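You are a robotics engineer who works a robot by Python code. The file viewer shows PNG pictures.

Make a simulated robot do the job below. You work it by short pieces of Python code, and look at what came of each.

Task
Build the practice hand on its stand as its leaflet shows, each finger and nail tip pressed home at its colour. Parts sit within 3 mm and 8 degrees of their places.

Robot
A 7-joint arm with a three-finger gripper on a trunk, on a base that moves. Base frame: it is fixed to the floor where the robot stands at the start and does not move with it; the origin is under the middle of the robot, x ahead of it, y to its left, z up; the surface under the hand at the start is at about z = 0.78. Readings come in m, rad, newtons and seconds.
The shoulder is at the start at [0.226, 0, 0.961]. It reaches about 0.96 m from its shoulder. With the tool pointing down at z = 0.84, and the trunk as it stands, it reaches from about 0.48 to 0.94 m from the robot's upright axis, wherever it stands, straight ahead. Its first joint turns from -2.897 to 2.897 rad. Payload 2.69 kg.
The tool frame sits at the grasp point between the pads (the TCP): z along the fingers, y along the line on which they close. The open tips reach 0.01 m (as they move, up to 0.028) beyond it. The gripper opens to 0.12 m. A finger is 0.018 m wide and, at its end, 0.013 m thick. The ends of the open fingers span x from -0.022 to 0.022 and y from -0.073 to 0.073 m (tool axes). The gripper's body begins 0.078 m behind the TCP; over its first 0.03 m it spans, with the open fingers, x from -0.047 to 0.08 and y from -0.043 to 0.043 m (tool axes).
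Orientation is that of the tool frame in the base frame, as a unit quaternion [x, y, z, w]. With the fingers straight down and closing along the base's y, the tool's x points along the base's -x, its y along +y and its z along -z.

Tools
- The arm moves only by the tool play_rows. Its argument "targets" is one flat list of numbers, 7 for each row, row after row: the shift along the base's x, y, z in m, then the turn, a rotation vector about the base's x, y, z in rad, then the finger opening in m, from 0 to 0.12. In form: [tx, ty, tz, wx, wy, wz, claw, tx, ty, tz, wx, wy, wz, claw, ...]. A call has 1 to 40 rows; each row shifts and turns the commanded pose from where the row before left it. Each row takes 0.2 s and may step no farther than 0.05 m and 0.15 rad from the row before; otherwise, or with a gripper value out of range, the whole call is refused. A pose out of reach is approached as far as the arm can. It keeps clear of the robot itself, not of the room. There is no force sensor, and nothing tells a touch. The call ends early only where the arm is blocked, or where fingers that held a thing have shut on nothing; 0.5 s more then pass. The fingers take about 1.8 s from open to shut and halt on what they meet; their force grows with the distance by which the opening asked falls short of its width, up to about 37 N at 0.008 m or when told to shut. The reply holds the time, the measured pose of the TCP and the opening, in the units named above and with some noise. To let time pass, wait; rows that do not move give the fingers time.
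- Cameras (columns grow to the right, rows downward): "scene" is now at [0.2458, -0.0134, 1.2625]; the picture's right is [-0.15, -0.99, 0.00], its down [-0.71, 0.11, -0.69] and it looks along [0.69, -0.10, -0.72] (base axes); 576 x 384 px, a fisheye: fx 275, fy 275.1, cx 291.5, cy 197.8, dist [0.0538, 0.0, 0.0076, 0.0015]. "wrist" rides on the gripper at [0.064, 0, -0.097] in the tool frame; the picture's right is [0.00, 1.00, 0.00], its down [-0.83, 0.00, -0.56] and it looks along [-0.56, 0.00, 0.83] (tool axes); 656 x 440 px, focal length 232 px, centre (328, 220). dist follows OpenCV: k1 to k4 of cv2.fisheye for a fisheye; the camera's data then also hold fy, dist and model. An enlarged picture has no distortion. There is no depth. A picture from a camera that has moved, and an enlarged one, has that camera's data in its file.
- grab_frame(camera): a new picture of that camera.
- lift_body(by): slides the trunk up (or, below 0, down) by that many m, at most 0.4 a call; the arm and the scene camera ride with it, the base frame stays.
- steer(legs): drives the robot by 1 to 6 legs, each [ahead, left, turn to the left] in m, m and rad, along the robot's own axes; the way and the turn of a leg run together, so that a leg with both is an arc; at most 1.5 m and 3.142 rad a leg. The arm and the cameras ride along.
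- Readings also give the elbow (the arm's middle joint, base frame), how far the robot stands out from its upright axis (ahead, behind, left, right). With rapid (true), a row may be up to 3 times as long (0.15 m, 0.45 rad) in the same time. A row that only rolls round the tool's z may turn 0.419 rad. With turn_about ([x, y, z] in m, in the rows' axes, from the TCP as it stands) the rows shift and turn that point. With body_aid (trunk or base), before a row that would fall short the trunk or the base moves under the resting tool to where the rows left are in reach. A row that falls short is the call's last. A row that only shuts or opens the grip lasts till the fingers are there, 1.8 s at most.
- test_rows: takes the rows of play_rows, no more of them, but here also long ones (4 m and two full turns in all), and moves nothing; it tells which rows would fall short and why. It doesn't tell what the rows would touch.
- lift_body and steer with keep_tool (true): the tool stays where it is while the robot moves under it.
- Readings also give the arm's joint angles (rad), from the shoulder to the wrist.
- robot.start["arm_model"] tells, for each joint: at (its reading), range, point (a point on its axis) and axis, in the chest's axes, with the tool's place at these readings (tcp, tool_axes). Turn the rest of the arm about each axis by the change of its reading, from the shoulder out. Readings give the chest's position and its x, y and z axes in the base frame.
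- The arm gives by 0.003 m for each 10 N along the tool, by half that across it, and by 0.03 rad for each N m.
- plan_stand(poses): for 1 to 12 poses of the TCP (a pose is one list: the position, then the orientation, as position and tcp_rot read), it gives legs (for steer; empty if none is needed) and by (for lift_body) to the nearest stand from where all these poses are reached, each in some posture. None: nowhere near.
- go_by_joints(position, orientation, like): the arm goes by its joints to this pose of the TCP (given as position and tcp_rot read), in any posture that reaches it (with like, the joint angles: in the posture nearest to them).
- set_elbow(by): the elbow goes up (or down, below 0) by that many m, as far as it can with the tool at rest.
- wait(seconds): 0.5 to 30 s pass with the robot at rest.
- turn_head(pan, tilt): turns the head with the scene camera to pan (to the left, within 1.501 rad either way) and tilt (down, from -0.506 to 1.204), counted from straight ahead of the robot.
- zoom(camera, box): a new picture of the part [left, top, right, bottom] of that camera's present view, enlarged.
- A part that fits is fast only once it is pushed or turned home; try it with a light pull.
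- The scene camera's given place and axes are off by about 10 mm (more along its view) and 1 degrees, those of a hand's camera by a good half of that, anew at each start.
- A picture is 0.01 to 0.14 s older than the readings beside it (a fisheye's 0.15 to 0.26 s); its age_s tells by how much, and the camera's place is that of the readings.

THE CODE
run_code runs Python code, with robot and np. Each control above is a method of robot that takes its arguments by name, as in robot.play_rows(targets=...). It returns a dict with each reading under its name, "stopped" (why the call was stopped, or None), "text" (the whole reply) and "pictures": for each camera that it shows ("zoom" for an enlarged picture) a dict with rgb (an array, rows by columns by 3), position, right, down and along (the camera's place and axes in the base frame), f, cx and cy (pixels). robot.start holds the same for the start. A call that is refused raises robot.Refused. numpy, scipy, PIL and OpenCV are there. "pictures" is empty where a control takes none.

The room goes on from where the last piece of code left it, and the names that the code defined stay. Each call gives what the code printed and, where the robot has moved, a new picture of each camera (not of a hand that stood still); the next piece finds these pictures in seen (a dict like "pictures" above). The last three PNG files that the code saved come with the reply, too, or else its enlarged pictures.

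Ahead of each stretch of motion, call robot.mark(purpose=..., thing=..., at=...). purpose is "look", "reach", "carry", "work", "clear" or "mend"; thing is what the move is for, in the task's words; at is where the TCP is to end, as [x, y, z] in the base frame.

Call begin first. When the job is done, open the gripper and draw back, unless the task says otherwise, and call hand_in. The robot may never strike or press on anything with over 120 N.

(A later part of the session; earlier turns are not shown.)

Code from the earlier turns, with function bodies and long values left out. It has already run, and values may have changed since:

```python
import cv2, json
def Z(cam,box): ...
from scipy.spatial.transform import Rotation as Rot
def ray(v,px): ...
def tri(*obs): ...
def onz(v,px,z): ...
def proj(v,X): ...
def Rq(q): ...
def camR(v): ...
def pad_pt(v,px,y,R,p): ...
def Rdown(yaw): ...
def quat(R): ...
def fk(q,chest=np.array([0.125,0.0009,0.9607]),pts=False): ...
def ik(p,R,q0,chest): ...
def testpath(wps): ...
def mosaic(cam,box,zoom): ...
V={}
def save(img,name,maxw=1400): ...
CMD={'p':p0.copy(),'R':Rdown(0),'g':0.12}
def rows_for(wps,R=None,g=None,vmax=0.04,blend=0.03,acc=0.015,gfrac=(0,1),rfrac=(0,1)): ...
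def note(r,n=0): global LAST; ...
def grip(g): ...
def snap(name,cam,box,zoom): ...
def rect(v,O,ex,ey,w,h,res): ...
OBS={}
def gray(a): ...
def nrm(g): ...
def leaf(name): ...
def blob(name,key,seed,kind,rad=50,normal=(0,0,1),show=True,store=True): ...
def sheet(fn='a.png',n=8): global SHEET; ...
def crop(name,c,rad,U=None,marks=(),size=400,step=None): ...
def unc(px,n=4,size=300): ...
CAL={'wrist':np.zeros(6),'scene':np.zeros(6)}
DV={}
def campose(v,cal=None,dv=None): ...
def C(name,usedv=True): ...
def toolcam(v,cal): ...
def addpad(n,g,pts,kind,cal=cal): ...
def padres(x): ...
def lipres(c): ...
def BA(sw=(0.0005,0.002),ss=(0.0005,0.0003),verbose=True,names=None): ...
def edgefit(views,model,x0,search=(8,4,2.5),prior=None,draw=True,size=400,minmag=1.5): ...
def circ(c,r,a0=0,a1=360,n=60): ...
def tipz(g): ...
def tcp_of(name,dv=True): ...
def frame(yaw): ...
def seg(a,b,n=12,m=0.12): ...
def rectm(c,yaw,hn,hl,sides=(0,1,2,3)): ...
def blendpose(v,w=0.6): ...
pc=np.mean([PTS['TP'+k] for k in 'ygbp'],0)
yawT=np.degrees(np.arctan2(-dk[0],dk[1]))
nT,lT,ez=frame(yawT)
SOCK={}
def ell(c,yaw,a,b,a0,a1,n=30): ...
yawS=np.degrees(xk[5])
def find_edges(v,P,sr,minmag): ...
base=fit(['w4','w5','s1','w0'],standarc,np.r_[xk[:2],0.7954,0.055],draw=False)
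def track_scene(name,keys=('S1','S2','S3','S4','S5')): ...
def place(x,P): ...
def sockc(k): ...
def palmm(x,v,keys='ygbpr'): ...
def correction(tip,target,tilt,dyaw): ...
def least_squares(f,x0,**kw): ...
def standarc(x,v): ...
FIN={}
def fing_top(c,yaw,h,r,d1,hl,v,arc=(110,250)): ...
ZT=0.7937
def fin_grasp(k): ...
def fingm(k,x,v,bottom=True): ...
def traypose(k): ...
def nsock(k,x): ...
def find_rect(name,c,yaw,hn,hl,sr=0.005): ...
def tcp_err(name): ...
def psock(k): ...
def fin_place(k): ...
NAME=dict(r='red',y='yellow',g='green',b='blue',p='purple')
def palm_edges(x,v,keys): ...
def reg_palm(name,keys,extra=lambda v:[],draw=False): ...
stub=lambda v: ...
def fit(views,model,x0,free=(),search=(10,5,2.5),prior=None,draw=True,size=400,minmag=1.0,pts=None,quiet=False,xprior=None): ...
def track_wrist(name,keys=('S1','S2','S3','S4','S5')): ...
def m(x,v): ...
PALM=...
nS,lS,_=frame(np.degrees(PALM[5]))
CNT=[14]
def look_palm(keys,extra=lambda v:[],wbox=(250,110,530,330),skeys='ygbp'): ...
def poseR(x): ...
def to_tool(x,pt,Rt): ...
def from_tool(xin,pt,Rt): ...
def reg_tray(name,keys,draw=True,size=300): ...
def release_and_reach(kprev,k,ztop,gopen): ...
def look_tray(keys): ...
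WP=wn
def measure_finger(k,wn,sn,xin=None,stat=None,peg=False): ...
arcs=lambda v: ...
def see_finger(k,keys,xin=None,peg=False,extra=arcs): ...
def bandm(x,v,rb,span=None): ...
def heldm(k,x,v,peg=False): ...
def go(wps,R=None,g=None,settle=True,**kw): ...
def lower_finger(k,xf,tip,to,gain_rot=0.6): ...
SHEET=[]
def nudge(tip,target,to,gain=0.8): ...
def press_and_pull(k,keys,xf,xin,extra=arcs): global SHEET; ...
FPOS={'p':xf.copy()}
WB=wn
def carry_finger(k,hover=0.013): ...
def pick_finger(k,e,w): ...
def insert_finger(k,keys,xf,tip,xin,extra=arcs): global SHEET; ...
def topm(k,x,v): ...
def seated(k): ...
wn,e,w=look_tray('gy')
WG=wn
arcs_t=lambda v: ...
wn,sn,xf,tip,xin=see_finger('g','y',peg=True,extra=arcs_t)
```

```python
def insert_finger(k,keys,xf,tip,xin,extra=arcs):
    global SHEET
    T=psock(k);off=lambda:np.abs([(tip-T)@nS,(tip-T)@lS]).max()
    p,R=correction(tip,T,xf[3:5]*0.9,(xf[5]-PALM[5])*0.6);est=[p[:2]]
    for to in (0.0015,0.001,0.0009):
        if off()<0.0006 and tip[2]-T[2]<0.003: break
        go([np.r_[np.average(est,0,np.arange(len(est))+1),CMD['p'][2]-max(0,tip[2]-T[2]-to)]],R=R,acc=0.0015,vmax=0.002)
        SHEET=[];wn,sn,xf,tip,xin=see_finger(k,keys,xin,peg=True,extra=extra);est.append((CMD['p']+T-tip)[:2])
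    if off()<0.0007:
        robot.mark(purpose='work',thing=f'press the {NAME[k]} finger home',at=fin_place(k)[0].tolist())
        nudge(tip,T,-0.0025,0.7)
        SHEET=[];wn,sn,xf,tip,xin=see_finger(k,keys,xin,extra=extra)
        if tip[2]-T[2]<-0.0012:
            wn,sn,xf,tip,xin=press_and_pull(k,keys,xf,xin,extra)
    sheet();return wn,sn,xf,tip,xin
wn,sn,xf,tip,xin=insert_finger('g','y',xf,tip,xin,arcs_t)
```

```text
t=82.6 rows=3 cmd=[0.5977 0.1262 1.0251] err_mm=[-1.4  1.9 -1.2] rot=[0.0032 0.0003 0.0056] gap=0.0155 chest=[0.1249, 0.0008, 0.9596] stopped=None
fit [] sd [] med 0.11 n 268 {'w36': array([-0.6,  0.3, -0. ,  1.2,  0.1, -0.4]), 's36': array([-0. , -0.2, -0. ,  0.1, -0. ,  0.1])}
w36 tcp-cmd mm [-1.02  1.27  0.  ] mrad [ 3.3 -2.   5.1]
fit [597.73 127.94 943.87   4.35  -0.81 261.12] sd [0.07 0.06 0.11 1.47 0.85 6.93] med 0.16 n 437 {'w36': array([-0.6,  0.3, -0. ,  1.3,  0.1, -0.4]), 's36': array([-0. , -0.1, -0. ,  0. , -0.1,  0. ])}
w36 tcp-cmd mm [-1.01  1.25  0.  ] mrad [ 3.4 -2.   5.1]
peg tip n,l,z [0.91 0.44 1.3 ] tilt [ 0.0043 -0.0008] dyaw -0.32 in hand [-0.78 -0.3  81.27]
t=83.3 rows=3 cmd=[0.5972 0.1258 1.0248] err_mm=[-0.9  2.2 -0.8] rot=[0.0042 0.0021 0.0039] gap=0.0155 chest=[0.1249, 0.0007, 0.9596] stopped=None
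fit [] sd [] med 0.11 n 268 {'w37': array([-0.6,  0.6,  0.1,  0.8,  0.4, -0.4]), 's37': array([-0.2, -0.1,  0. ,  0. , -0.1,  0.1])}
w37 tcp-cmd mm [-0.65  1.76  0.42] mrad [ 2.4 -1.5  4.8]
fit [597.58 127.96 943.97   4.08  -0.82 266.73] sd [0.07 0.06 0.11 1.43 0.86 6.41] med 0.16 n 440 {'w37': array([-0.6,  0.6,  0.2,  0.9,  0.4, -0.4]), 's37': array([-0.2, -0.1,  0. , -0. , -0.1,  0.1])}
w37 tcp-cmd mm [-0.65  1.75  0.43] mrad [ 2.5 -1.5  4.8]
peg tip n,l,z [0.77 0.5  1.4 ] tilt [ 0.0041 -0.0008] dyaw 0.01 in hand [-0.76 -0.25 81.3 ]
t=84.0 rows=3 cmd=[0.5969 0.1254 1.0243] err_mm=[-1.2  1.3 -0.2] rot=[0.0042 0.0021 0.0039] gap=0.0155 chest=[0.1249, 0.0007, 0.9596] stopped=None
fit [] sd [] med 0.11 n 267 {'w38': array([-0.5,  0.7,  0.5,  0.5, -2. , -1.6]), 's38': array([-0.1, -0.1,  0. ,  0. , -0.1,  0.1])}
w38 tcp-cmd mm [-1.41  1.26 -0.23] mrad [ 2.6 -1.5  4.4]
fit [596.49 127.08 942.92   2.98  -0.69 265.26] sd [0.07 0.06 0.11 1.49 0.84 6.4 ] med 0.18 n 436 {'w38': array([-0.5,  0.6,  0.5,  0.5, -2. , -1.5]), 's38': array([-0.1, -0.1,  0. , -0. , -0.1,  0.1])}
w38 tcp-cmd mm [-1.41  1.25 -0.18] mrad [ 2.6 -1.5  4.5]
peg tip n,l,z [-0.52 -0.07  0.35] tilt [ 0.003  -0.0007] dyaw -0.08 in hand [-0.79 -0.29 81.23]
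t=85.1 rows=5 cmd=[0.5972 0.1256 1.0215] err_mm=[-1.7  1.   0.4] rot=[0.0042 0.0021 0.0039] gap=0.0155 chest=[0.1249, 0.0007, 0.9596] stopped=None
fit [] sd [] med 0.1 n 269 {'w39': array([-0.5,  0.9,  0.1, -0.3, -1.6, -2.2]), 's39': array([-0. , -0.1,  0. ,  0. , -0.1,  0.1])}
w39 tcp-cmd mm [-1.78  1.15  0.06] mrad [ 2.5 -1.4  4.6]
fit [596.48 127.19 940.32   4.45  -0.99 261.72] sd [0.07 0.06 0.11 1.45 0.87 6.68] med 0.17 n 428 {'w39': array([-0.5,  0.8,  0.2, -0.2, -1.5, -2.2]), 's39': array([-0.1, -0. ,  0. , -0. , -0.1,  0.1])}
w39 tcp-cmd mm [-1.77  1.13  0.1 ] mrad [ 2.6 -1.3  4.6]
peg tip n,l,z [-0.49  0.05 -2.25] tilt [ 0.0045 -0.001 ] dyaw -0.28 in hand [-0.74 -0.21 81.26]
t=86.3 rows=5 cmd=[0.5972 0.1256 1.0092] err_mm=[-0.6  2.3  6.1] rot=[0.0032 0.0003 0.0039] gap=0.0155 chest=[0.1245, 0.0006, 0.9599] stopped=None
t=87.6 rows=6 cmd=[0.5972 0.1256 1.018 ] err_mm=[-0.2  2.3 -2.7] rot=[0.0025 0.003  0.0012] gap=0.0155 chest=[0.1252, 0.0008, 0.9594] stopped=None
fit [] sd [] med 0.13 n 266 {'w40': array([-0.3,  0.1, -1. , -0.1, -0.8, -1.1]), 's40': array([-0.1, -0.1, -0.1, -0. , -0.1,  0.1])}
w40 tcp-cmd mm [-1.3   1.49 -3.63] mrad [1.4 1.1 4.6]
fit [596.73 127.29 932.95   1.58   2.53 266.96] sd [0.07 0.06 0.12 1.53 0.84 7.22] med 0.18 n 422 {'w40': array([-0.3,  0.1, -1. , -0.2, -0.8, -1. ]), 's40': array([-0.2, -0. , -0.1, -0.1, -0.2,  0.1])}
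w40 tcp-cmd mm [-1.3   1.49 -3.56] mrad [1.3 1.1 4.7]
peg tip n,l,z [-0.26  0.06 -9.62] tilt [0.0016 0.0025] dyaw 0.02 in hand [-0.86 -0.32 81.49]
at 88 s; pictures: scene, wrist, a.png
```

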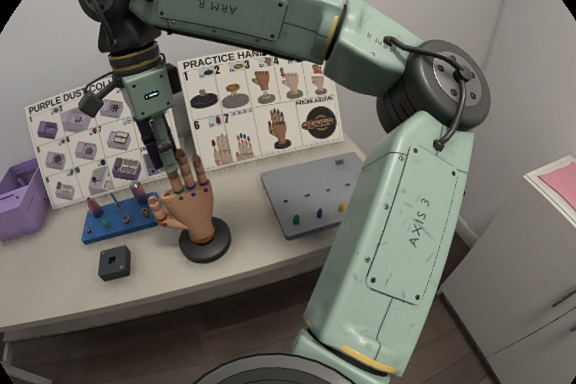

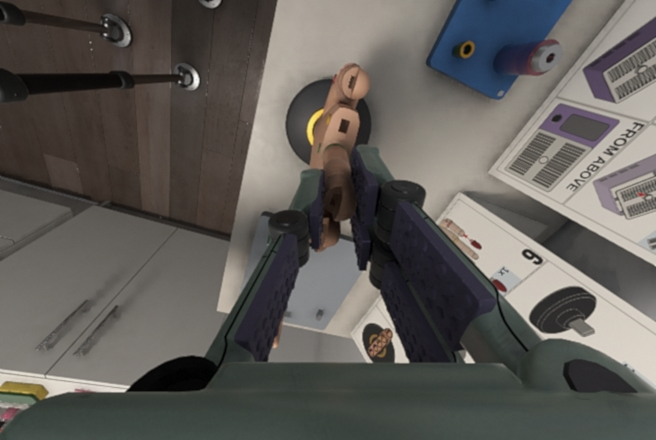

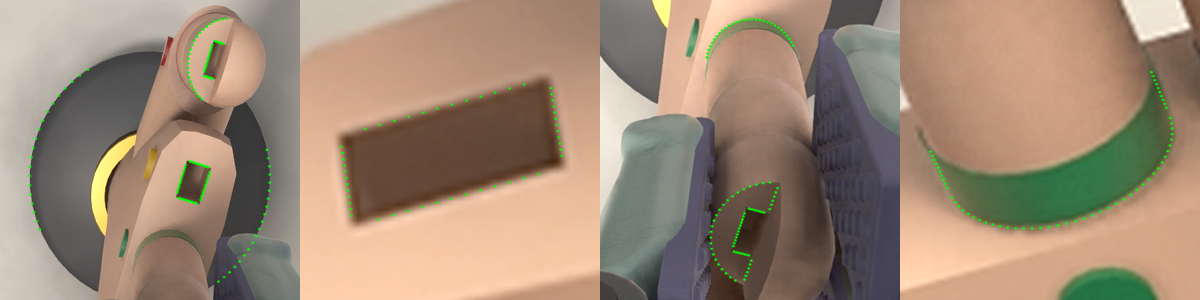

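```python
FPOS['g']=xf.copy()
release_and_reach('g','y',1.06,0.025)
wn,e,w=look_tray('y');sheet();WY=wn
```

```text
t=88.4 rows=1 cmd=[0.5972 0.1256 1.018 ] err_mm=[-1.6  1.9  0.1] rot=[0.0015 0.0013 0.0056] gap=0.0253 chest=[0.1249, 0.0007, 0.9597] stopped=None
t=92.5 rows=20 cmd=[ 0.7131 -0.2691  0.8852] err_mm=[-0.9  1.5 -0.9] rot=[-0.0044  0.0004  0.0017] gap=0.034 chest=[0.1266, -0.0002, 0.9616] stopped=None
fit [] sd [] med 0.19 n 79 {'w41': array([ 0.2, -0.6, -1. , -3. , -0.4, -0.7])}
w41 tcp-cmd mm [-0.52  0.53 -1.5 ] mrad [-5.3 -0.1  4.6]
at 93 s; pictures: scene, wrist, a.png
```

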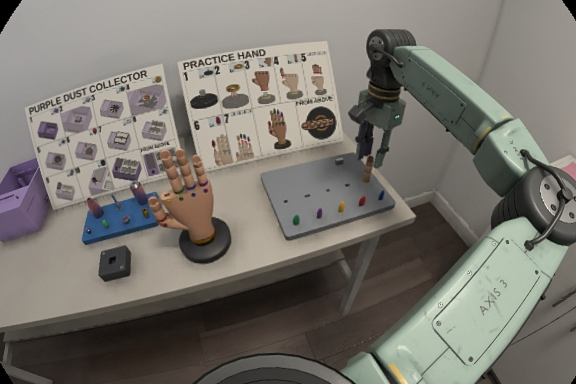

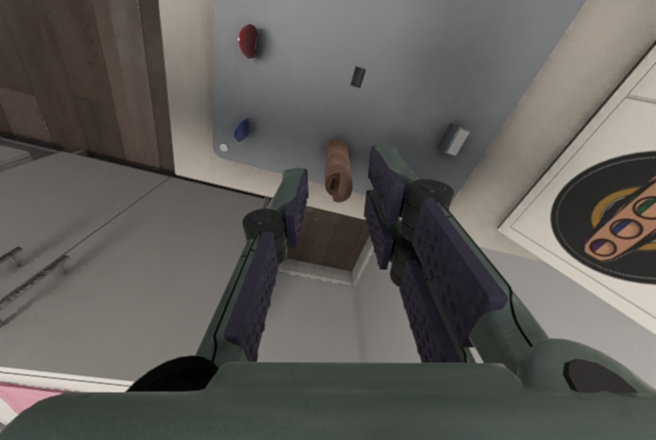

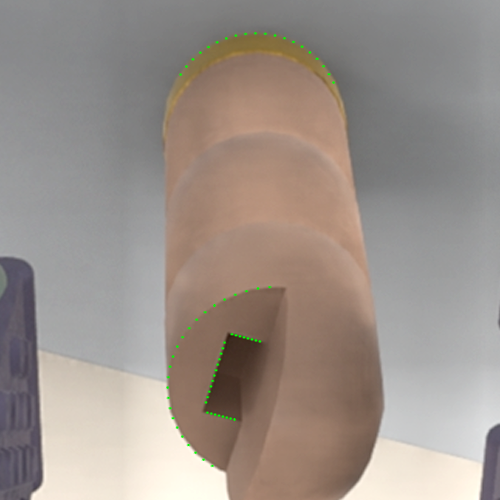

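```python
snap('sN','scene',[255,160,400,245],6);track_scene('sN')
fit(['sN'],lambda x,v:fingm('y',traypose('y'),v),[],free=['sN'],search=(0,3),draw=False)
def carry_finger(k,hover=0.013):
    q,R=fin_place(k);a=CMD['p'].copy()
    robot.mark(purpose='carry',thing=NAME[k]+' finger',at=q.tolist())
    q=q+[0.0008,-0.001,0]
    go([[a[0],a[1],q[2]+0.0],q+0.043*nS+0.05*ez+0.006*lS,q+0.042*ez+0.002*lS,q+hover*ez],R=R,blend=0.07,acc=0.006,vmax=0.04,rfrac=(0.2,0.75))
pick_finger('y',e*[0.3,0.8,0.3],w*0.5)
carry_finger('y',0.013)
def look_palm(keys,extra=lambda v:[],wbox=(250,110,530,330),skeys='ygbp',fkeys='r'):
    i=CNT[0];CNT[0]+=1;wn,sn=f'w{i}',f's{i}'
    blendpose(snap(wn,'wrist',list(wbox),5),0.3);snap(sn,'scene',[95,125,300,270],5)
    leaf(sn);track_scene(sn);tw=track_wrist(wn,('S1','S3'))
    for k,d in tw.items():
        if np.linalg.norm(d)>14: del OBS[wn][k]
    P=[]
    for k in fkeys:
        X=nsock(k,FPOS[k]);px,q,Y=find_rect(wn,X,yawS,0.0015,FIN[k]['hl'],sr=0.003)
        if q>0.6: P.append((X,px))
    fit([wn,sn],lambda x,v:[],[],free=[wn,sn],search=(0,),pts=lambda x,v:P if v['cam']=='wrist' else [],draw=False,quiet=True)
    fit([wn,sn],lambda x,v:(palm_edges(PALM,v,keys)+extra(v)) if v['cam']=='wrist' else palm_edges(PALM,v,skeys)+topm('r',FPOS['r'],v),[],free=[wn,sn],search=(8,4,2.5),minmag=0.5,size=300)
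    return wn,sn
def see_finger(k,keys,xin=None,peg=False,extra=arcs):
    wn,sn=look_palm(keys,extra,wbox=(250,50,560,330),skeys=keys)
    stat=lambda v:palm_edges(PALM,v,keys)+(extra(v) if v['cam']=='wrist' else topm('r',FPOS['r'],v))
    return (wn,sn)+measure_finger(k,wn,sn,xin,stat,peg)
arcs_y=lambda v:[circ(base[:3],base[3],35,70,15),circ(base[:3],base[3],150,230,20)]+topm('r',FPOS['r'],v)
wn,sn,xf,tip,xin=see_finger('y','',peg=True,extra=arcs_y);sheet()
```

```text
fit [] sd [] med 0.13 n 78 {'sN': array([-0.2,  0. ,  0.1,  0. ,  0. , -0. ])}
t=93.4 rows=3 cmd=[ 0.7132 -0.2696  0.8657] err_mm=[-0.6  2.   0.1] rot=[-0.0047  0.0021  0.0029] gap=0.034 chest=[0.1266, -0.0002, 0.9616] stopped=None
t=94.4 rows=1 cmd=[ 0.7132 -0.2696  0.8657] err_mm=[-0.6  1.9  0.2] rot=[ 0.0048 -0.0015  0.0045] gap=0.0153 chest=[0.1266, -0.0002, 0.9616] stopped=None
t=99.1 rows=23 cmd=[0.5915 0.1473 1.0171] err_mm=[-2.3  2.1  0.4] rot=[ 0.001   0.0017 -0.0004] gap=0.0153 chest=[0.1266, -0.0002, 0.9619] stopped=None
fit [] sd [] med 0.12 n 222 {'w42': array([-1.1,  0.6,  0.9,  0.6, -1.6, -1.4]), 's42': array([-0.1, -0.1,  0. , -0. , -0.1,  0.1])}
fit [590.47 147.77 946.44  -2.67  -5.33 255.85] sd [0.08 0.05 0.1  1.56 1.08 7.61] med 0.22 n 393 {'w42': array([-1. ,  0.6,  1. ,  0.8, -1.5, -1.2]), 's42': array([-0.2, -0. ,  0. , -0.1, -0.1,  0. ])}
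w42 tcp-cmd mm [-2.11  0.85  0.65] mrad [-0.1 -0.   0.4]
peg tip n,l,z [-0.84 -0.62  3.85] tilt [-0.0027 -0.0053] dyaw -0.62 in hand [-0.85  0.71 71.31]
at 99 s; pictures: scene, wrist, a.png
```

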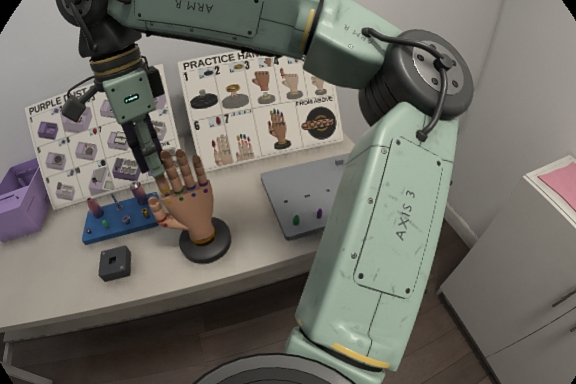

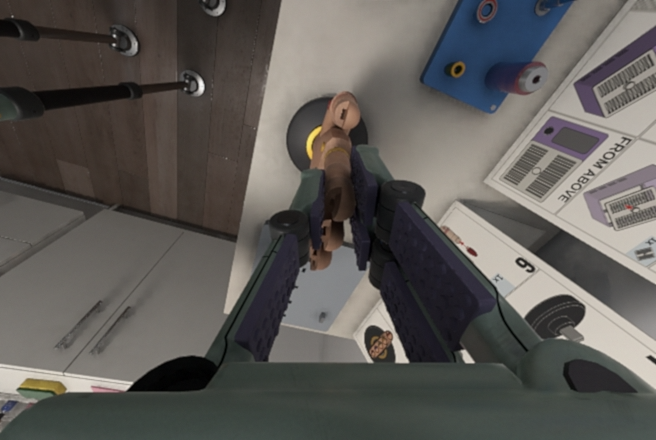

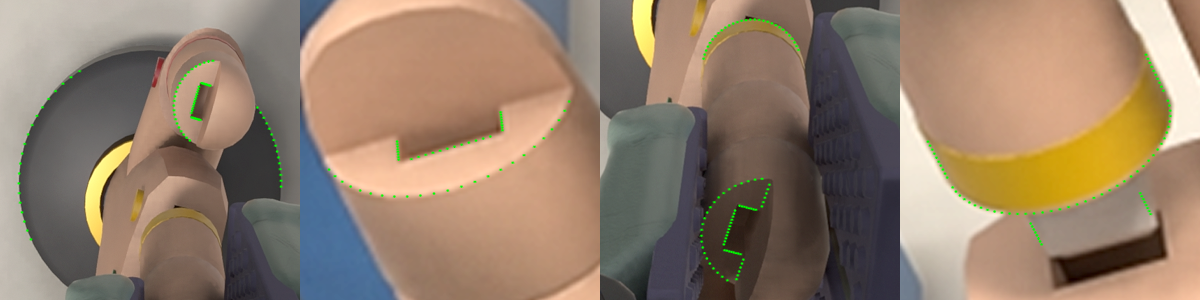

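```python
wn,sn,xf,tip,xin=insert_finger('y','',xf,tip,xin,arcs_y)
```

```text
t=100.0 rows=4 cmd=[0.5926 0.1479 1.0147] err_mm=[-2.4  0.5  0.1] rot=[-0.0031 -0.0021  0.0048] gap=0.0153 chest=[0.1266, -0.0002, 0.9619] stopped=None
fit [] sd [] med 0.14 n 224 {'w43': array([-1. ,  0.8, -0.2, -1.1, -1.9, -2.6]), 's43': array([ 0. ,  0.1, -0. , -0. , -0. ,  0.1])}
fit [591.72 148.67 943.56  -1.36  -4.66 249.79] sd [0.07 0.05 0.11 1.5  1.05 8.49] med 0.21 n 395 {'w43': array([-0.9,  0.7, -0.4, -0.7, -1.6, -2.7]), 's43': array([-0. ,  0.1, -0. , -0.1, -0.1,  0. ])}
w43 tcp-cmd mm [-1.89  1.1   0.24] mrad [-2.7 -4.5  3.2]
peg tip n,l,z [ 0.6  -0.07  0.97] tilt [-0.0014 -0.0047] dyaw -0.97 in hand [-0.85  0.73 71.43]
t=101.3 rows=6 cmd=[0.5921 0.1479 1.0113] err_mm=[-1.4  0.6 -0.6] rot=[-0.0031 -0.0021  0.0048] gap=0.0153 chest=[0.1266, -0.0002, 0.9619] stopped=None
fit [] sd [] med 0.11 n 223 {'w44': array([-1.6,  0.1,  0.3, -1.6, -1.2, -1.1]), 's44': array([-0. , -0.1,  0. , -0. , -0.1,  0.1])}
fit [591.33 148.63 939.74  -0.86  -4.44 244.45] sd [0.07 0.05 0.09 1.47 1.02 8.78] med 0.17 n 376 {'w44': array([-1.5, -0. ,  0.1, -1.2, -1. , -1.3]), 's44': array([-0.1, -0. ,  0. , -0.1, -0.1,  0. ])}
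w44 tcp-cmd mm [-1.84  1.08 -0.14] mrad [-2.6 -4.2  3. ]
peg tip n,l,z [ 0.21  0.   -2.84] tilt [-0.0009 -0.0044] dyaw -1.27 in hand [-0.81  0.75 71.39]
t=102.5 rows=5 cmd=[0.5921 0.1479 0.9996] err_mm=[-2.   0.3  4.9] rot=[-0.0014 -0.0031  0.0048] gap=0.0153 chest=[0.1251, 0.0009, 0.9622] stopped=None
t=103.8 rows=6 cmd=[0.5921 0.1479 1.0072] err_mm=[-1.7  0.3 -2.7] rot=[-0.0021 -0.0003  0.0031] gap=0.0153 chest=[0.1274, 0.0009, 0.9616] stopped=None
fit [] sd [] med 0.14 n 224 {'w45': array([-1.7,  0.3, -0.3, -0.6, -2.8, -1.8]), 's45': array([-0.1, -0.1, -0.1, -0. , -0.1,  0.1])}
fit [591.09 148.63 932.81   1.6    1.15 258.93] sd [0.07 0.05 0.12 1.49 1.02 7.49] med 0.23 n 381 {'w45': array([-1.6,  0.2, -0.6, -0.4, -2.6, -1.9]), 's45': array([-0.1, -0. , -0.1, -0. , -0.1,  0.1])}
w45 tcp-cmd mm [-1.78  0.89 -3.03] mrad [-2.  -3.1  2.3]
peg tip n,l,z [-0.07  0.1  -9.77] tilt [0.0016 0.0011] dyaw -0.44 in hand [-0.58  0.64 71.36]
at 104 s; pictures: scene, wrist, a.png
```

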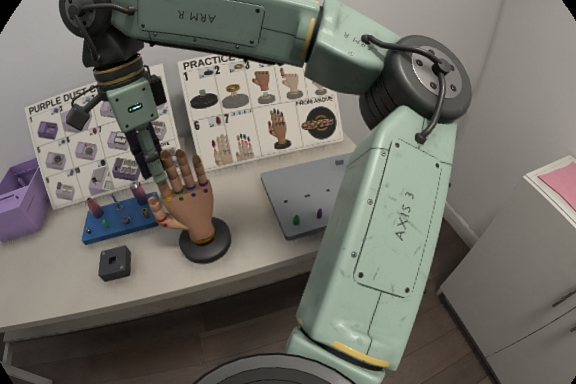

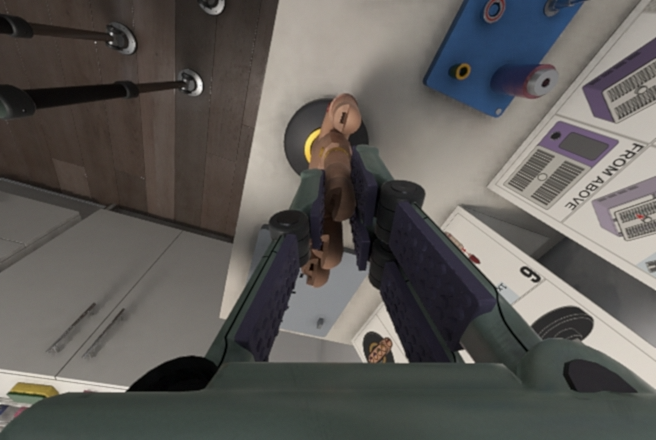

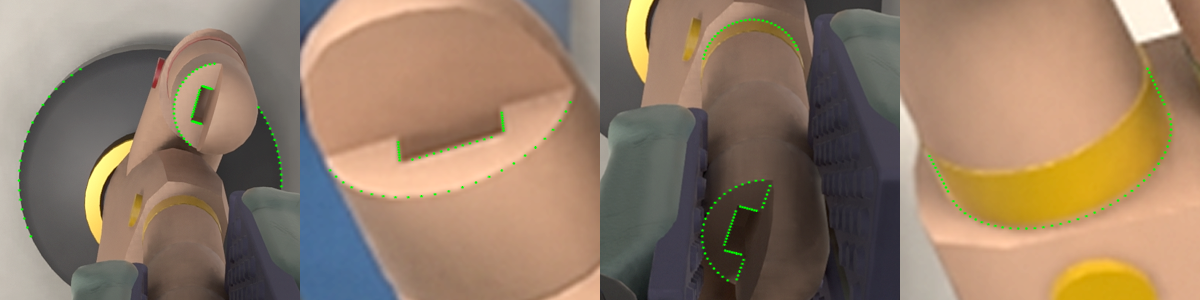

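```python
FPOS['y']=xf.copy()
NL=dict(g=0.17436,p=0.12228,y=0.07016,r=0.01805,b=-0.03405)
NAIL={k:dict(c=np.r_[(pc-0.1485*nT+l*lT)[:2],ZT]) for k,l in NL.items()}
def bright(im): return (255*(im/max(np.percentile(im,99),60)).clip(0,1)**0.7).astype(np.uint8)
def grid(im,o,step):
    im=im.copy()
    for x in np.arange(o[0]%step,im.shape[1],step):
        for y in np.arange(o[1]%step,im.shape[0],step): cv2.circle(im,(int(x),int(y)),1,(0,255,0),-1)
    cv2.drawMarker(im,tuple(map(int,o)),(0,255,0),cv2.MARKER_CROSS,16,1);return im
row=[]
for k,n in [('r',WG),('r',WP),('r','w6z'),('r','sN'),('y',WP),('p','w11')]:
    c=NAIL[k]['c'];row.append(grid(bright(rect(C(n),c+0.011*lT+0.036*ez,-lT,-ez,0.022001,0.044,0.0001)),(110,360),50))
save(np.hstack(row),'a.png')
row=[]
for k,n in [('r',WY),('y',WG),('g','w11'),('p',WP)]:
    c=NAIL[k]['c'];crop(n,proj(C(n),c+0.014*ez),90,size=300)
for k,n in [('g','w8'),('p','w8'),('g','w4'),('g','w9')]:
    c=NAIL[k]['c'];crop(n,proj(C(n),c+0.014*ez),50 if n!='w4' else 90,size=300)
sheet('b.png',4)
```

```text
at 104 s; pictures: a.png, b.png
```

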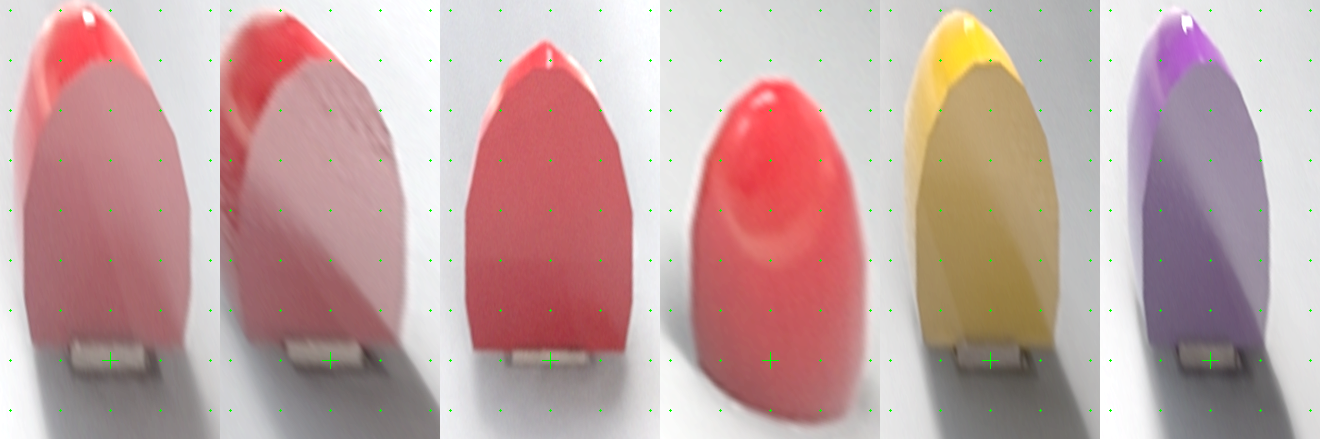

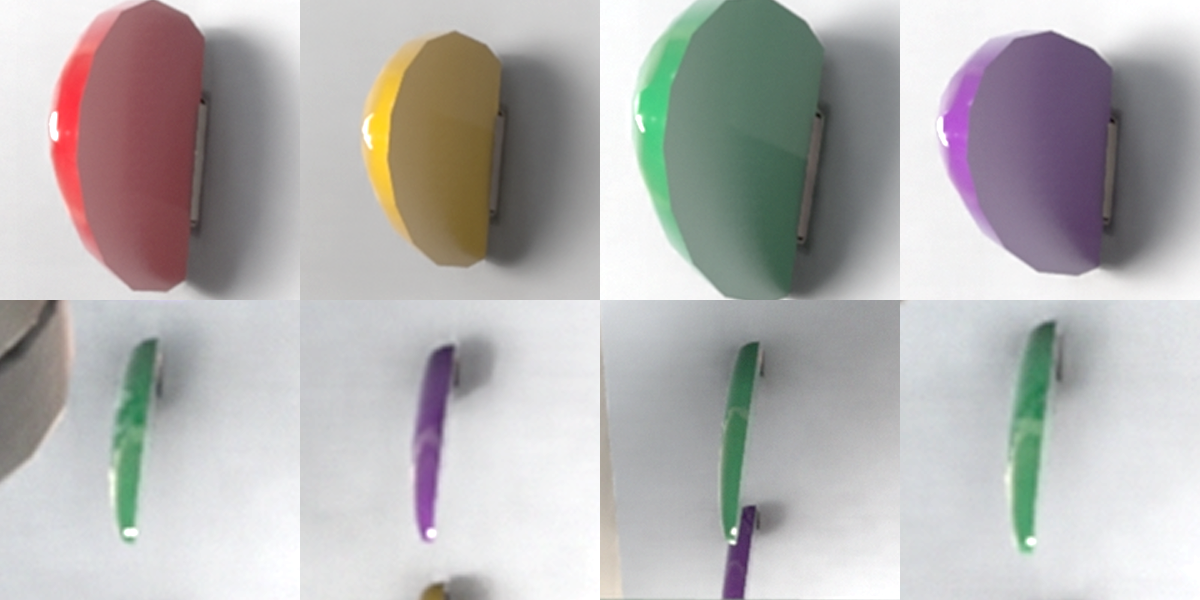

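```python
from scipy.spatial import ConvexHull
NZ=np.array([0,0.005,0.014,0.021,0.0258,0.028]);NU=np.linspace(-1,1,7)
SH=np.r_[np.array([0.92,0.82,0.5,0.16])*0.01,0.004,0.0036,0.0031,0.0026,0.0022]
def nail_verts(w,sh=None):
    sh=SH if sh is None else sh
    a=np.r_[sh[0],0.01,0.01,sh[1:4]]*100;t=np.r_[sh[4],sh[4],sh[4],sh[5:8]];P=[]
    for z,ai,ti in zip(NZ,a,t):
        P+=[[0,-w*ai,z],[0,w*ai,z]]+[[-(sh[8]+(ti-sh[8])*(1-u*u)),u*w*ai,z] for u in NU]
    return np.array(P)
def nail_edges(w,x,v):
    P=place(x,nail_verts(w));p=proj(v,P);h=ConvexHull(p).vertices
    E={tuple(sorted((h[i],h[(i+1)%len(h)]))) for i in range(len(h))}
    d=poseR(x).T@(v['position']-x[:3])
    if d[0]>0.02*np.linalg.norm(d): E|={(9*i+s,9*i+9+s) for i in range(5) for s in (0,1)}|{(0,1)}
    return [(a,b,int(np.clip(np.linalg.norm(p[a]-p[b])/3,2,14))) for a,b in E if np.linalg.norm(p[a]-p[b])>3]
def nail_segs(w,x,E,sh=None):
    P=place(x,nail_verts(w,sh));return [seg(P[a],P[b],n,0.2) for a,b,n in E]
for k,w_ in dict(r=8.3,y=7.1,g=7.3,b=6.9,p=6.3).items():
    NAIL[k]['w']=w_/1000;NAIL[k]['x']=np.r_[NAIL[k]['c']-0.00036*nT+0.0003*ez,0,0,np.radians(yawT)]
NV=dict(r=[WG,WP,WY,'w6z','w11','sN','w0'],y=[WG,WP,'w6z','w11','sN','w0'],g=['w11',WB,'sN','w0'],p=['w11',WP,WB,'sN','w0'],b=[WG,WY,'w6z','sN','w0'])
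def fit_tray_nail(k,draw=False):
    N=NAIL[k];E={n:nail_edges(N['w'],N['x'],C(n)) for n in NV[k]}
    x=fit(NV[k],lambda x,v:nail_segs(x[6],x,E[v['name']]),np.r_[N['x'],N['w']],search=(3,2),prior=[.001,.001,.001,.02,.02,.03,.001],draw=draw,size=200)
    N['x']=x[:6];N['w']=x[6];print(k,((x[:3]-pc)@nT*1000).round(2),((x[:3]-pc)@lT*1000).round(2))
for it in range(2):
    for k in 'gp': fit_tray_nail(k)
    vs=sorted(set(NV['g']+NV['p']));E={(k,n):nail_edges(NAIL[k]['w'],NAIL[k]['x'],C(n)) for k in 'gp' for n in NV[k]}
    SH=fit(vs,lambda x,v:[s for k in 'gp' if (k,v['name']) in E for s in nail_segs(NAIL[k]['w'],NAIL[k]['x'],E[k,v['name']],x)],SH,search=(3,2),prior=[.0005]*9,draw=False)
SHEET=[]
for k in 'rygpb': fit_tray_nail(k,k in 'rp')
sheet(n=6)
```

```text
fit [607.67 -76.91 793.76   0.14  -5.02 186.4    7.45] sd [0.03 0.04 0.09 3.16 1.3  4.04 0.02] med 0.33 n 284 {}
g -148.83 174.21
fit [ 617.3  -127.9   794.02   14.14   -4.27  200.02    6.22] sd [0.02 0.06 0.08 3.34 1.17 4.5  0.03] med 0.32 n 365 {}
p -148.78 122.32
fit [9.12 8.16 5.07 1.65 4.37 3.19 2.51 2.34 1.93] sd [0.07 0.04 0.06 0.13 0.1  0.12 0.12 0.09 0.04] med 0.33 n 697 {}
fit [607.65 -76.92 793.7   -0.55  -4.44 185.7    7.47] sd [0.03 0.04 0.08 3.04 1.26 3.98 0.02] med 0.31 n 303 {}
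g -148.85 174.2
fit [ 617.31 -127.77  794.11   18.02   -2.48  209.71    6.15] sd [0.02 0.06 0.08 3.25 1.19 4.45 0.03] med 0.34 n 407 {}
p -148.74 122.44
fit [9.09 8.16 5.1  1.78 4.4  3.19 2.21 1.89 1.8 ] sd [0.07 0.04 0.06 0.14 0.06 0.5  0.11 0.06 0.03] med 0.32 n 729 {}
fit [ 636.47 -230.41  793.97    2.7    -5.    188.27    8.4 ] sd [0.02 0.04 0.05 2.72 1.04 2.4  0.02] med 0.36 n 671 {}
r -148.86 18.03
fit [ 626.91 -179.24  794.05    1.15   -4.72  188.85    7.19] sd [0.02 0.03 0.05 2.19 1.24 2.96 0.02] med 0.41 n 555 {}
y -148.81 70.08
fit [607.63 -76.94 793.61  -1.78  -4.13 185.52   7.48] sd [0.03 0.04 0.08 3.   1.22 3.87 0.02] med 0.29 n 322 {}
g -148.87 174.18
fit [ 617.27 -127.88  793.94    4.34    0.8   222.27    6.09] sd [0.02 0.05 0.07 2.85 1.16 4.03 0.02] med 0.34 n 430 {}
p -148.8 122.34
fit [ 646.07 -281.5   794.01    5.04   -2.75  198.25    6.88] sd [0.03 0.06 0.07 3.6  1.51 4.36 0.03] med 0.28 n 420 {}
b -148.85 -33.96
at 104 s; pictures: a.png
```

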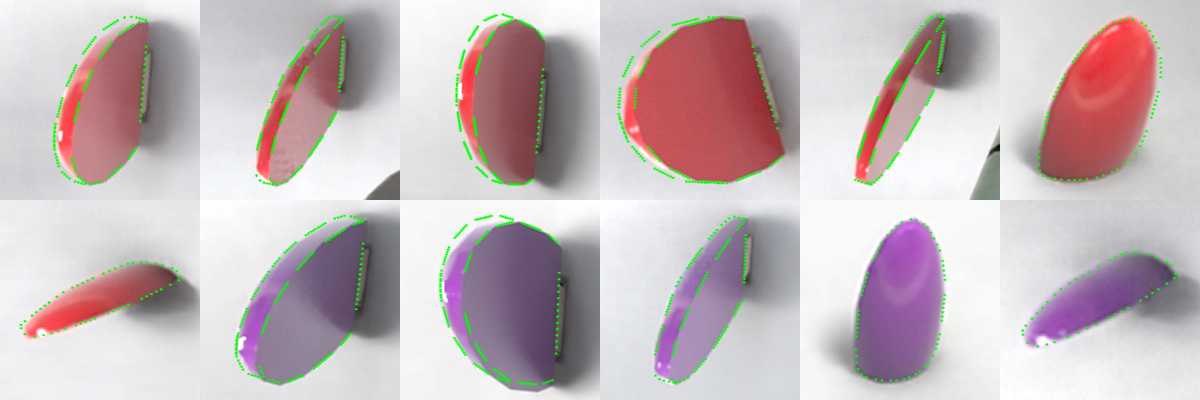

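```python
NU=-np.cos(np.linspace(0,np.pi,9)[1:-1])
SH=np.r_[np.array([0.91,0.82,0.51,0.17])*0.01,0.0044,0.0044,0.0038,0.003,0.002,0.006]
def nail_verts(w,sh=None):
    sh=SH if sh is None else sh
    a=np.r_[sh[0],0.01,0.01,sh[1:4]]*100;t=np.r_[sh[4],sh[4],sh[5:9]];P=[]
    for z,ai,ti in zip(NZ,a,t):
        P+=[[0,-w*ai,z],[0,w*ai,z]]+[[-ti*(1-u*u)**(sh[9]*100),u*w*ai,z] for u in NU]
    return np.array(P)
for k,w_ in dict(r=8.35,y=7.15,g=7.35,b=6.9,p=6.3).items():
    NAIL[k]['w']=w_/1000;NAIL[k]['x']=np.r_[NAIL[k]['c']-0.00033*nT+0.0002*ez,0,0,np.radians(yawT)]
for it in range(2):
    ks='gpry';vs=sorted({n for k in ks for n in NV[k]});E={(k,n):nail_edges(NAIL[k]['w'],NAIL[k]['x'],C(n)) for k in ks for n in NV[k]}
    SH=fit(vs,lambda x,v:[s for k in ks if (k,v['name']) in E for s in nail_segs(NAIL[k]['w'],NAIL[k]['x'],E[k,v['name']],x)],SH,search=(4,2.5),prior=[.0005]*9+[.002],draw=False)
    for k in 'rygpb': fit_tray_nail(k,it==1 and k in 'rp')
sheet(n=6)
```

```text
fit [9.04 8.38 5.45 2.62 4.44 4.44 3.52 2.58 1.92 5.23] sd [0.05 0.03 0.04 0.08 0.04 0.04 0.03 0.02 0.04 0.1 ] med 0.48 n 2280 {}
fit [ 636.43 -230.45  793.72    0.22   -1.4   187.21    8.38] sd [0.02 0.03 0.04 2.3  1.02 2.26 0.02] med 0.37 n 788 {}
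r -148.9 18.0
fit [ 626.86 -179.26  793.78    1.04    0.68  190.72    7.17] sd [0.02 0.03 0.05 1.94 1.23 2.87 0.02] med 0.38 n 621 {}
y -148.86 70.07
fit [607.62 -76.91 793.52  -1.24  -1.   188.65   7.44] sd [0.02 0.04 0.07 2.62 1.28 3.54 0.02] med 0.3 n 385 {}
g -148.88 174.22
fit [ 617.21 -128.07  793.55    3.73    0.38  200.91    6.25] sd [0.02 0.05 0.06 2.54 1.13 3.93 0.03] med 0.36 n 472 {}
p -148.9 122.17
fit [ 646.   -281.64  793.7    -3.86    1.48  194.99    6.91] sd [0.03 0.05 0.06 2.93 1.38 4.39 0.03] med 0.27 n 472 {}
b -148.95 -34.08
fit [9.02 8.35 5.44 2.67 4.28 4.32 3.51 2.63 1.8  5.24] sd [0.04 0.02 0.03 0.07 0.05 0.04 0.03 0.02 0.04 0.09] med 0.39 n 2276 {}
fit [ 636.41 -230.44  793.7     0.73   -0.78  187.44    8.39] sd [0.02 0.03 0.04 2.23 0.99 2.23 0.02] med 0.35 n 787 {}
r -148.92 18.01
fit [ 626.83 -179.25  793.77    2.22    1.64  192.38    7.19] sd [0.02 0.03 0.05 1.93 1.18 2.8  0.02] med 0.37 n 623 {}
y -148.89 70.09
fit [607.61 -76.94 793.46  -2.54  -1.12 187.52   7.46] sd [0.02 0.03 0.07 2.4  1.22 3.43 0.02] med 0.29 n 391 {}
g -148.89 174.19
fit [ 617.19 -128.14  793.45    3.84   -0.36  193.75    6.34] sd [0.02 0.05 0.07 2.76 1.09 3.93 0.03] med 0.4 n 477 {}
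p -148.93 122.1
fit [ 645.99 -281.65  793.69   -3.24    1.41  194.55    6.92] sd [0.03 0.05 0.06 2.97 1.4  4.42 0.03] med 0.28 n 471 {}
b -148.96 -34.09
at 104 s; pictures: a.png
```

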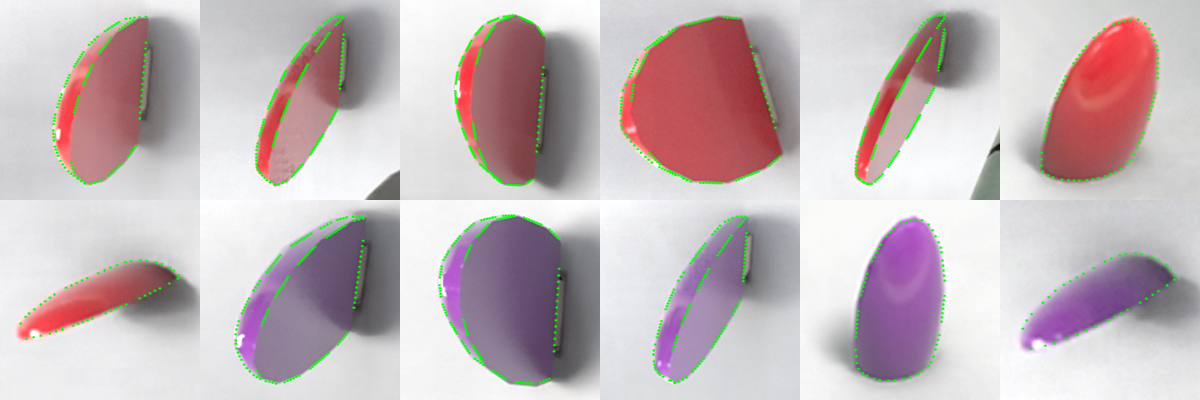

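```python
def rows2(wps,rv,g=None,vmax=0.04,blend=0.04,acc=0.01,gfrac=(0,1),rfrac=(0,1),wmax=0.146):
    P=[CMD['p']]+[np.array(w,float) for w in wps];pts=[P[0]]
    for i in range(1,len(P)-1):
        a,b,c=P[i-1],P[i],P[i+1];la,lc=np.linalg.norm(a-b),np.linalg.norm(c-b)
        s=b+(a-b)/la*min(blend,la*0.5);e=b+(c-b)/lc*min(blend,lc*0.5)
        for t in np.linspace(0,1,12): pts.append((1-t)**2*s+2*t*(1-t)*b+t*t*e)
    pts.append(P[-1]);pts=np.array(pts)
    S=np.r_[0,np.cumsum(np.linalg.norm(np.diff(pts,axis=0),axis=1))];L=S[-1];A=np.linalg.norm(rv)+1e-9;g=CMD['g'] if g is None else g
    u=np.linspace(0,1,2001);ds=L/2000;v=np.full(len(u),vmax);m=(u>=rfrac[0])&(u<=rfrac[1]);v[m]=min(vmax,wmax*L*(rfrac[1]-rfrac[0])/A);v[0]=v[-1]=acc*0.4
    for i in range(1,len(u)): v[i]=min(v[i],np.sqrt(v[i-1]**2+2*acc*ds))
    for i in range(len(u)-2,-1,-1): v[i]=min(v[i],np.sqrt(v[i+1]**2+2*acc*ds))
    T=np.r_[0,np.cumsum(2*ds/(v[1:]+v[:-1]))];n=int(np.ceil(T[-1]));u=np.interp(np.linspace(0,T[-1],n+1),T,u)
    X=np.stack([np.interp(u*L,S,pts[:,j]) for j in range(3)],1)
    ur=np.clip((u-rfrac[0])/(rfrac[1]-rfrac[0]),0,1);ug=np.clip((u-gfrac[0])/(gfrac[1]-gfrac[0]),0,1)
    return [list(X[i+1]-X[i])+list(rv*(ur[i+1]-ur[i]))+[CMD['g']+(g-CMD['g'])*ug[i+1]] for i in range(n)],P[-1],Rot.from_rotvec(rv).as_matrix()@CMD['R'],g
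def go2(wps,R=None,rv=None,g=None,settle=True,dry=False,**kw):
    if rv is None: rv=Rot.from_matrix(R@CMD['R'].T).as_rotvec()
    rows,p,R,g=rows2(wps,rv,g,**kw)
    if settle: rows+=[[0,0,0,0,0,0,g]]*2
    flat=[float(x) for r in rows for x in r];t=robot.test_rows(targets=flat)['text']
    if dry: print(len(rows),t);return
    if 'every row' not in t: print('NOT MOVED:',t);raise RuntimeError(t)
    r=robot.play_rows(targets=flat);CMD.update(p=p.copy(),R=R.copy(),g=g);note(r,len(rows));return r
for k in NAIL: NAIL[k]['x']=np.r_[(pc-0.14892*nT+(NL[k]-0.00007)*lT)[:2],ZT,0,0,np.radians(yawT)]
GR=dict(r=(0.0055,0,0.0145,0.0044),p=(0.0,25,0.0152,0.0033),b=(0.0055,0,0.0145,0.0042),g=(0.0055,0,0.0145,0.0043),y=(0.0055,0,0.0145,0.0042))
def nail_grasp(k,x):
    """TCP pose that holds nail k when the nail has pose x"""
    off,tilt,hz,t=GR[k]
    Rl=Rot.from_euler('x',tilt,degrees=True).as_matrix()@Rdown(-270)
    pl=np.array([-t/2,0,hz])-off*Rl[:,0]-tipz(t)*Rl[:,2]
    return place(x,pl),poseR(x)@Rl
p,R=nail_grasp('r',NAIL['r']['x']);print(p,R,nail_grasp('p',NAIL['p']['x']))
rv=Rot.from_matrix(R@CMD['R'].T).as_rotvec()
if rv[2]>0: rv=rv*(1-2*np.pi/np.linalg.norm(rv))
print(rv)
a=CMD['p'].copy();path=[[a[0],a[1],1.07],[p[0]-0.012,p[1]+0.2,1.06],[p[0],p[1],0.93],p+[0,0,0.012]]
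go2(path,rv=rv,g=0.02,dry=True,rfrac=(0.09,0.93),gfrac=(0.3,0.31),blend=0.08)
robot.mark(purpose='clear',thing='yellow finger',at=[a[0],a[1],1.06])
grip(0.024)
robot.mark(purpose='reach',thing='red nail tip',at=p.tolist())
path[0][2]=1.08
go2(path,rv=rv,g=0.02,rfrac=(0.1,0.93),gfrac=(0.3,0.31),blend=0.03)
print(LAST['joint angles'])
blendpose(snap('n1','wrist',[150,0,450,330],5),0.3);snap('m1','scene',[255,160,400,245],6)
save(V['n1']['rgb'],'a.png',900);crop('m1',proj(C('m1'),p),200,size=500);sheet('b.png')
```

```text
[ 0.6332 -0.2255  0.8343] [[ 0.1846 -0.9828  0.    ]
 [-0.9828 -0.1846  0.    ]
 [ 0.      0.     -1.    ]] (array([ 0.6176, -0.1391,  0.8325]), array([[ 0.1673, -0.9828, -0.078 ],
       [-0.8907, -0.1846,  0.4154],
       [-0.4226, -0.    , -0.9063]]))
[-0.0076  0.0056 -3.4908]
32 every row is in reach
t=104.6 rows=1 cmd=[0.5921 0.1479 1.0072] err_mm=[-2.2  1.1 -0.5] rot=[-0.0021 -0.0003  0.0031] gap=0.0242 chest=[0.1271, 0.0008, 0.9618] stopped=None
t=111.1 rows=32 cmd=[ 0.6332 -0.2255  0.8463] err_mm=[-2.6  1.6  0.8] rot=[-0.0046  0.0038  0.007 ] gap=0.0199 chest=[0.1271, 0.0008, 0.9612] stopped=None
[1.489, 1.894, -1.484, 1.888, -1.237, 1.555, 1.791]
at 111 s; pictures: scene, wrist, a.png, b.png
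```

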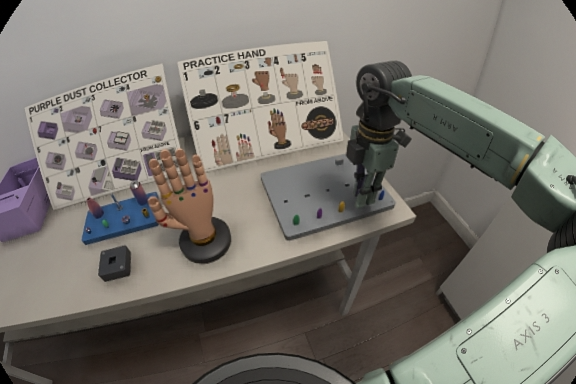

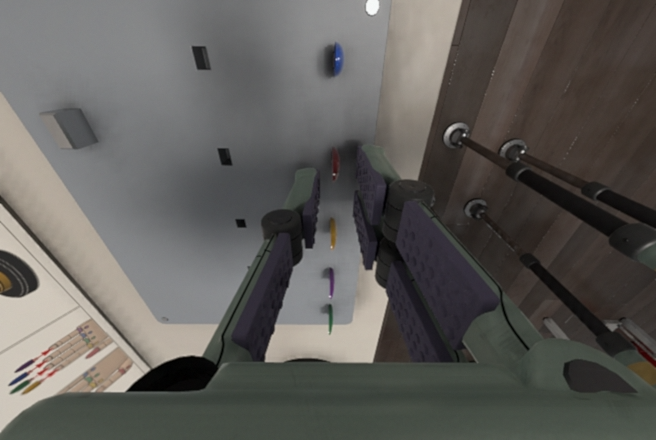

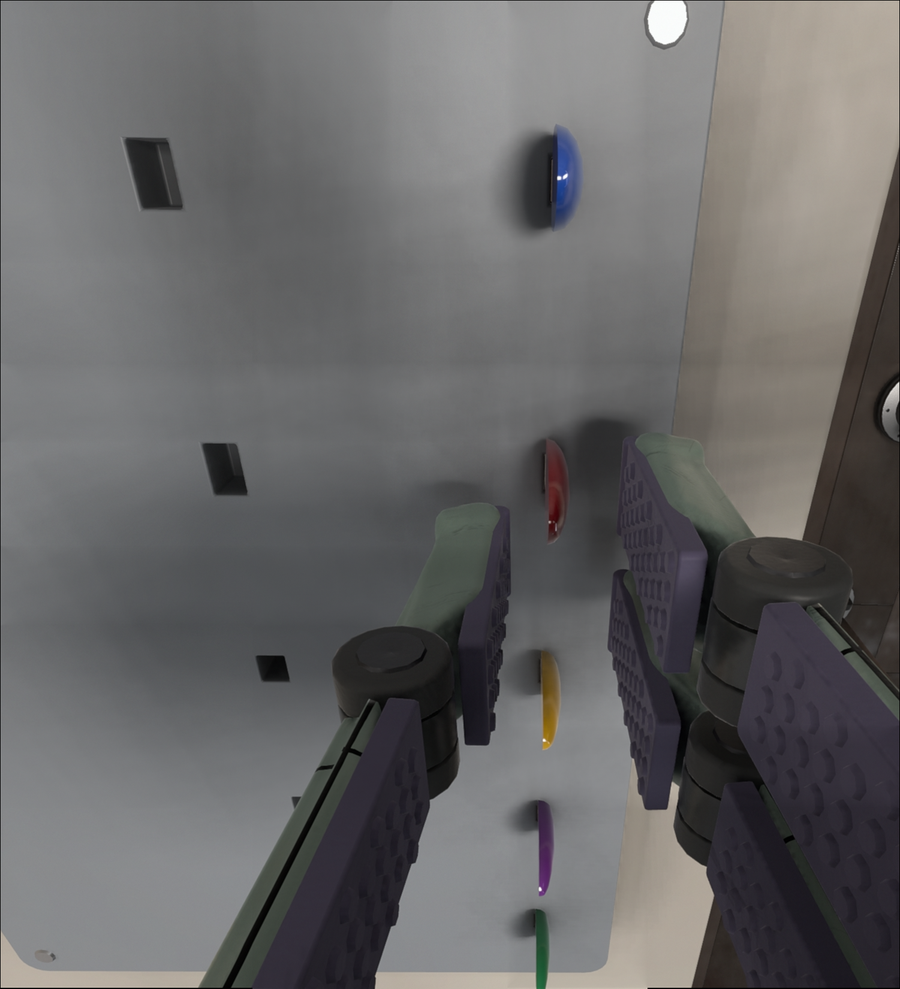

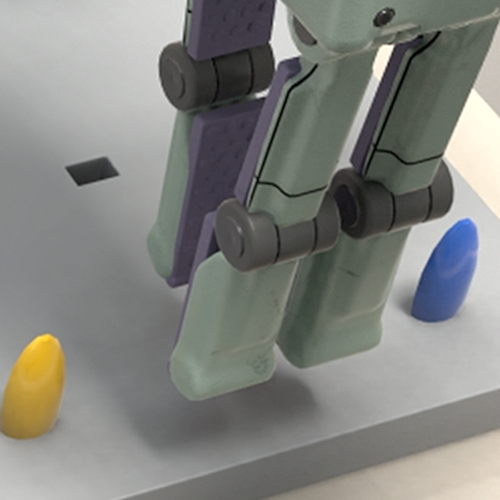

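```python
TS=np.array([0.0002,0.0002,0.0])
def tray_socks(keys,ts=None):
    ts=TS if ts is None else ts
    return [P for k in keys for P in rectm(FIN[k]['c']+ts[2]*ez,yawT,SOCK[k][0]+ts[0],SOCK[k][1]+ts[1])]
def reg_nails(name,skeys,nkeys,draw=True):
    DV[name]=np.zeros(6);P=[]
    for k in skeys:
        px,q,_=find_rect(name,FIN[k]['c'],yawT,*(SOCK[k]+TS[:2]),sr=0.005)
        if q>0.7: P.append((FIN[k]['c'],px))
    fit([name],lambda x,v:[],[],free=[name],search=(0,),pts=lambda x,v:P,draw=False,quiet=True)
    E={k:nail_edges(NAIL[k]['w'],NAIL[k]['x'],C(name)) for k in nkeys}
    fit([name],lambda x,v:tray_socks(skeys)+[s for k in nkeys for s in nail_segs(NAIL[k]['w'],NAIL[k]['x'],E[k])],[],free=[name],search=(5,3,2.5),draw=draw)
    return tcp_err(name)
e,w=reg_nails('n1','ygp','bry',False)
TS=fit(['n1',WY,WG,WP],lambda x,v:tray_socks({'n1':'ygp',WY:'g',WG:'p',WP:'r'}[v['name']],x),TS,search=(4,2.5),draw=False)
e,w=reg_nails('n1','ygp','bry',False)
for k in 'bryp':
    N=NAIL[k];E=nail_edges(N['w'],N['x'],C('n1'))
    fit(['n1'],lambda x,v:nail_segs(N['w'],N['x']+np.r_[x[0]*nT+x[1]*lT,0,0,0],E,np.r_[SH[:4],SH[4:9]*x[2]/SH[5],SH[9]]),[0,0,SH[5]],search=(3,2),size=300)
sheet()
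v=toolcam(V['n1'],CAL['wrist']);g=0.02
row=[grid(bright(rect(v,np.array([-0.03,s*(g/2+0.0004),0.0]),np.array([1.,0,0]),ez,0.06,0.04,0.0001)),(300,280),50) for s in (-1,1)]
save(np.hstack(row),'b.png')
c=NAIL['b']['x'][:3];save(grid(bright(rect(C('n1'),c+0.01*lT+0.005*nT,-lT,-nT,0.02,0.012,0.00004)),(250,125),25),'c.png')
```

```text
fit [] sd [] med 0.38 n 394 {'n1': array([ 1.1,  0.3, -0.4,  0.1,  2.5,  0.7])}
n1 tcp-cmd mm [-0.84  1.71 -0.46] mrad [-2.3  6.7  7.4]
fit [ 0.45  0.25 -0.52] sd [0.01 0.02 0.03] med 0.44 n 255 {}
fit [] sd [] med 0.32 n 432 {'n1': array([ 1.2,  0.1, -0.4,  1.1,  2.6,  0.7])}
n1 tcp-cmd mm [-0.83  1.63 -0.41] mrad [-1.4  6.8  7.5]
fit [0.   0.2  4.58] sd [0.01 0.03 0.03] med 0.23 n 115 {}
fit [ 0.   -0.05  4.59] sd [0.02 0.06 0.04] med 0.22 n 118 {}
fit [-0.03 -0.05  4.31] sd [0.02 0.07 0.05] med 0.32 n 105 {}
fit [-0.33 -0.05  3.94] sd [0.04 0.09 0.07] med 0.31 n 97 {}
at 111 s; pictures: a.png, b.png, c.png
```

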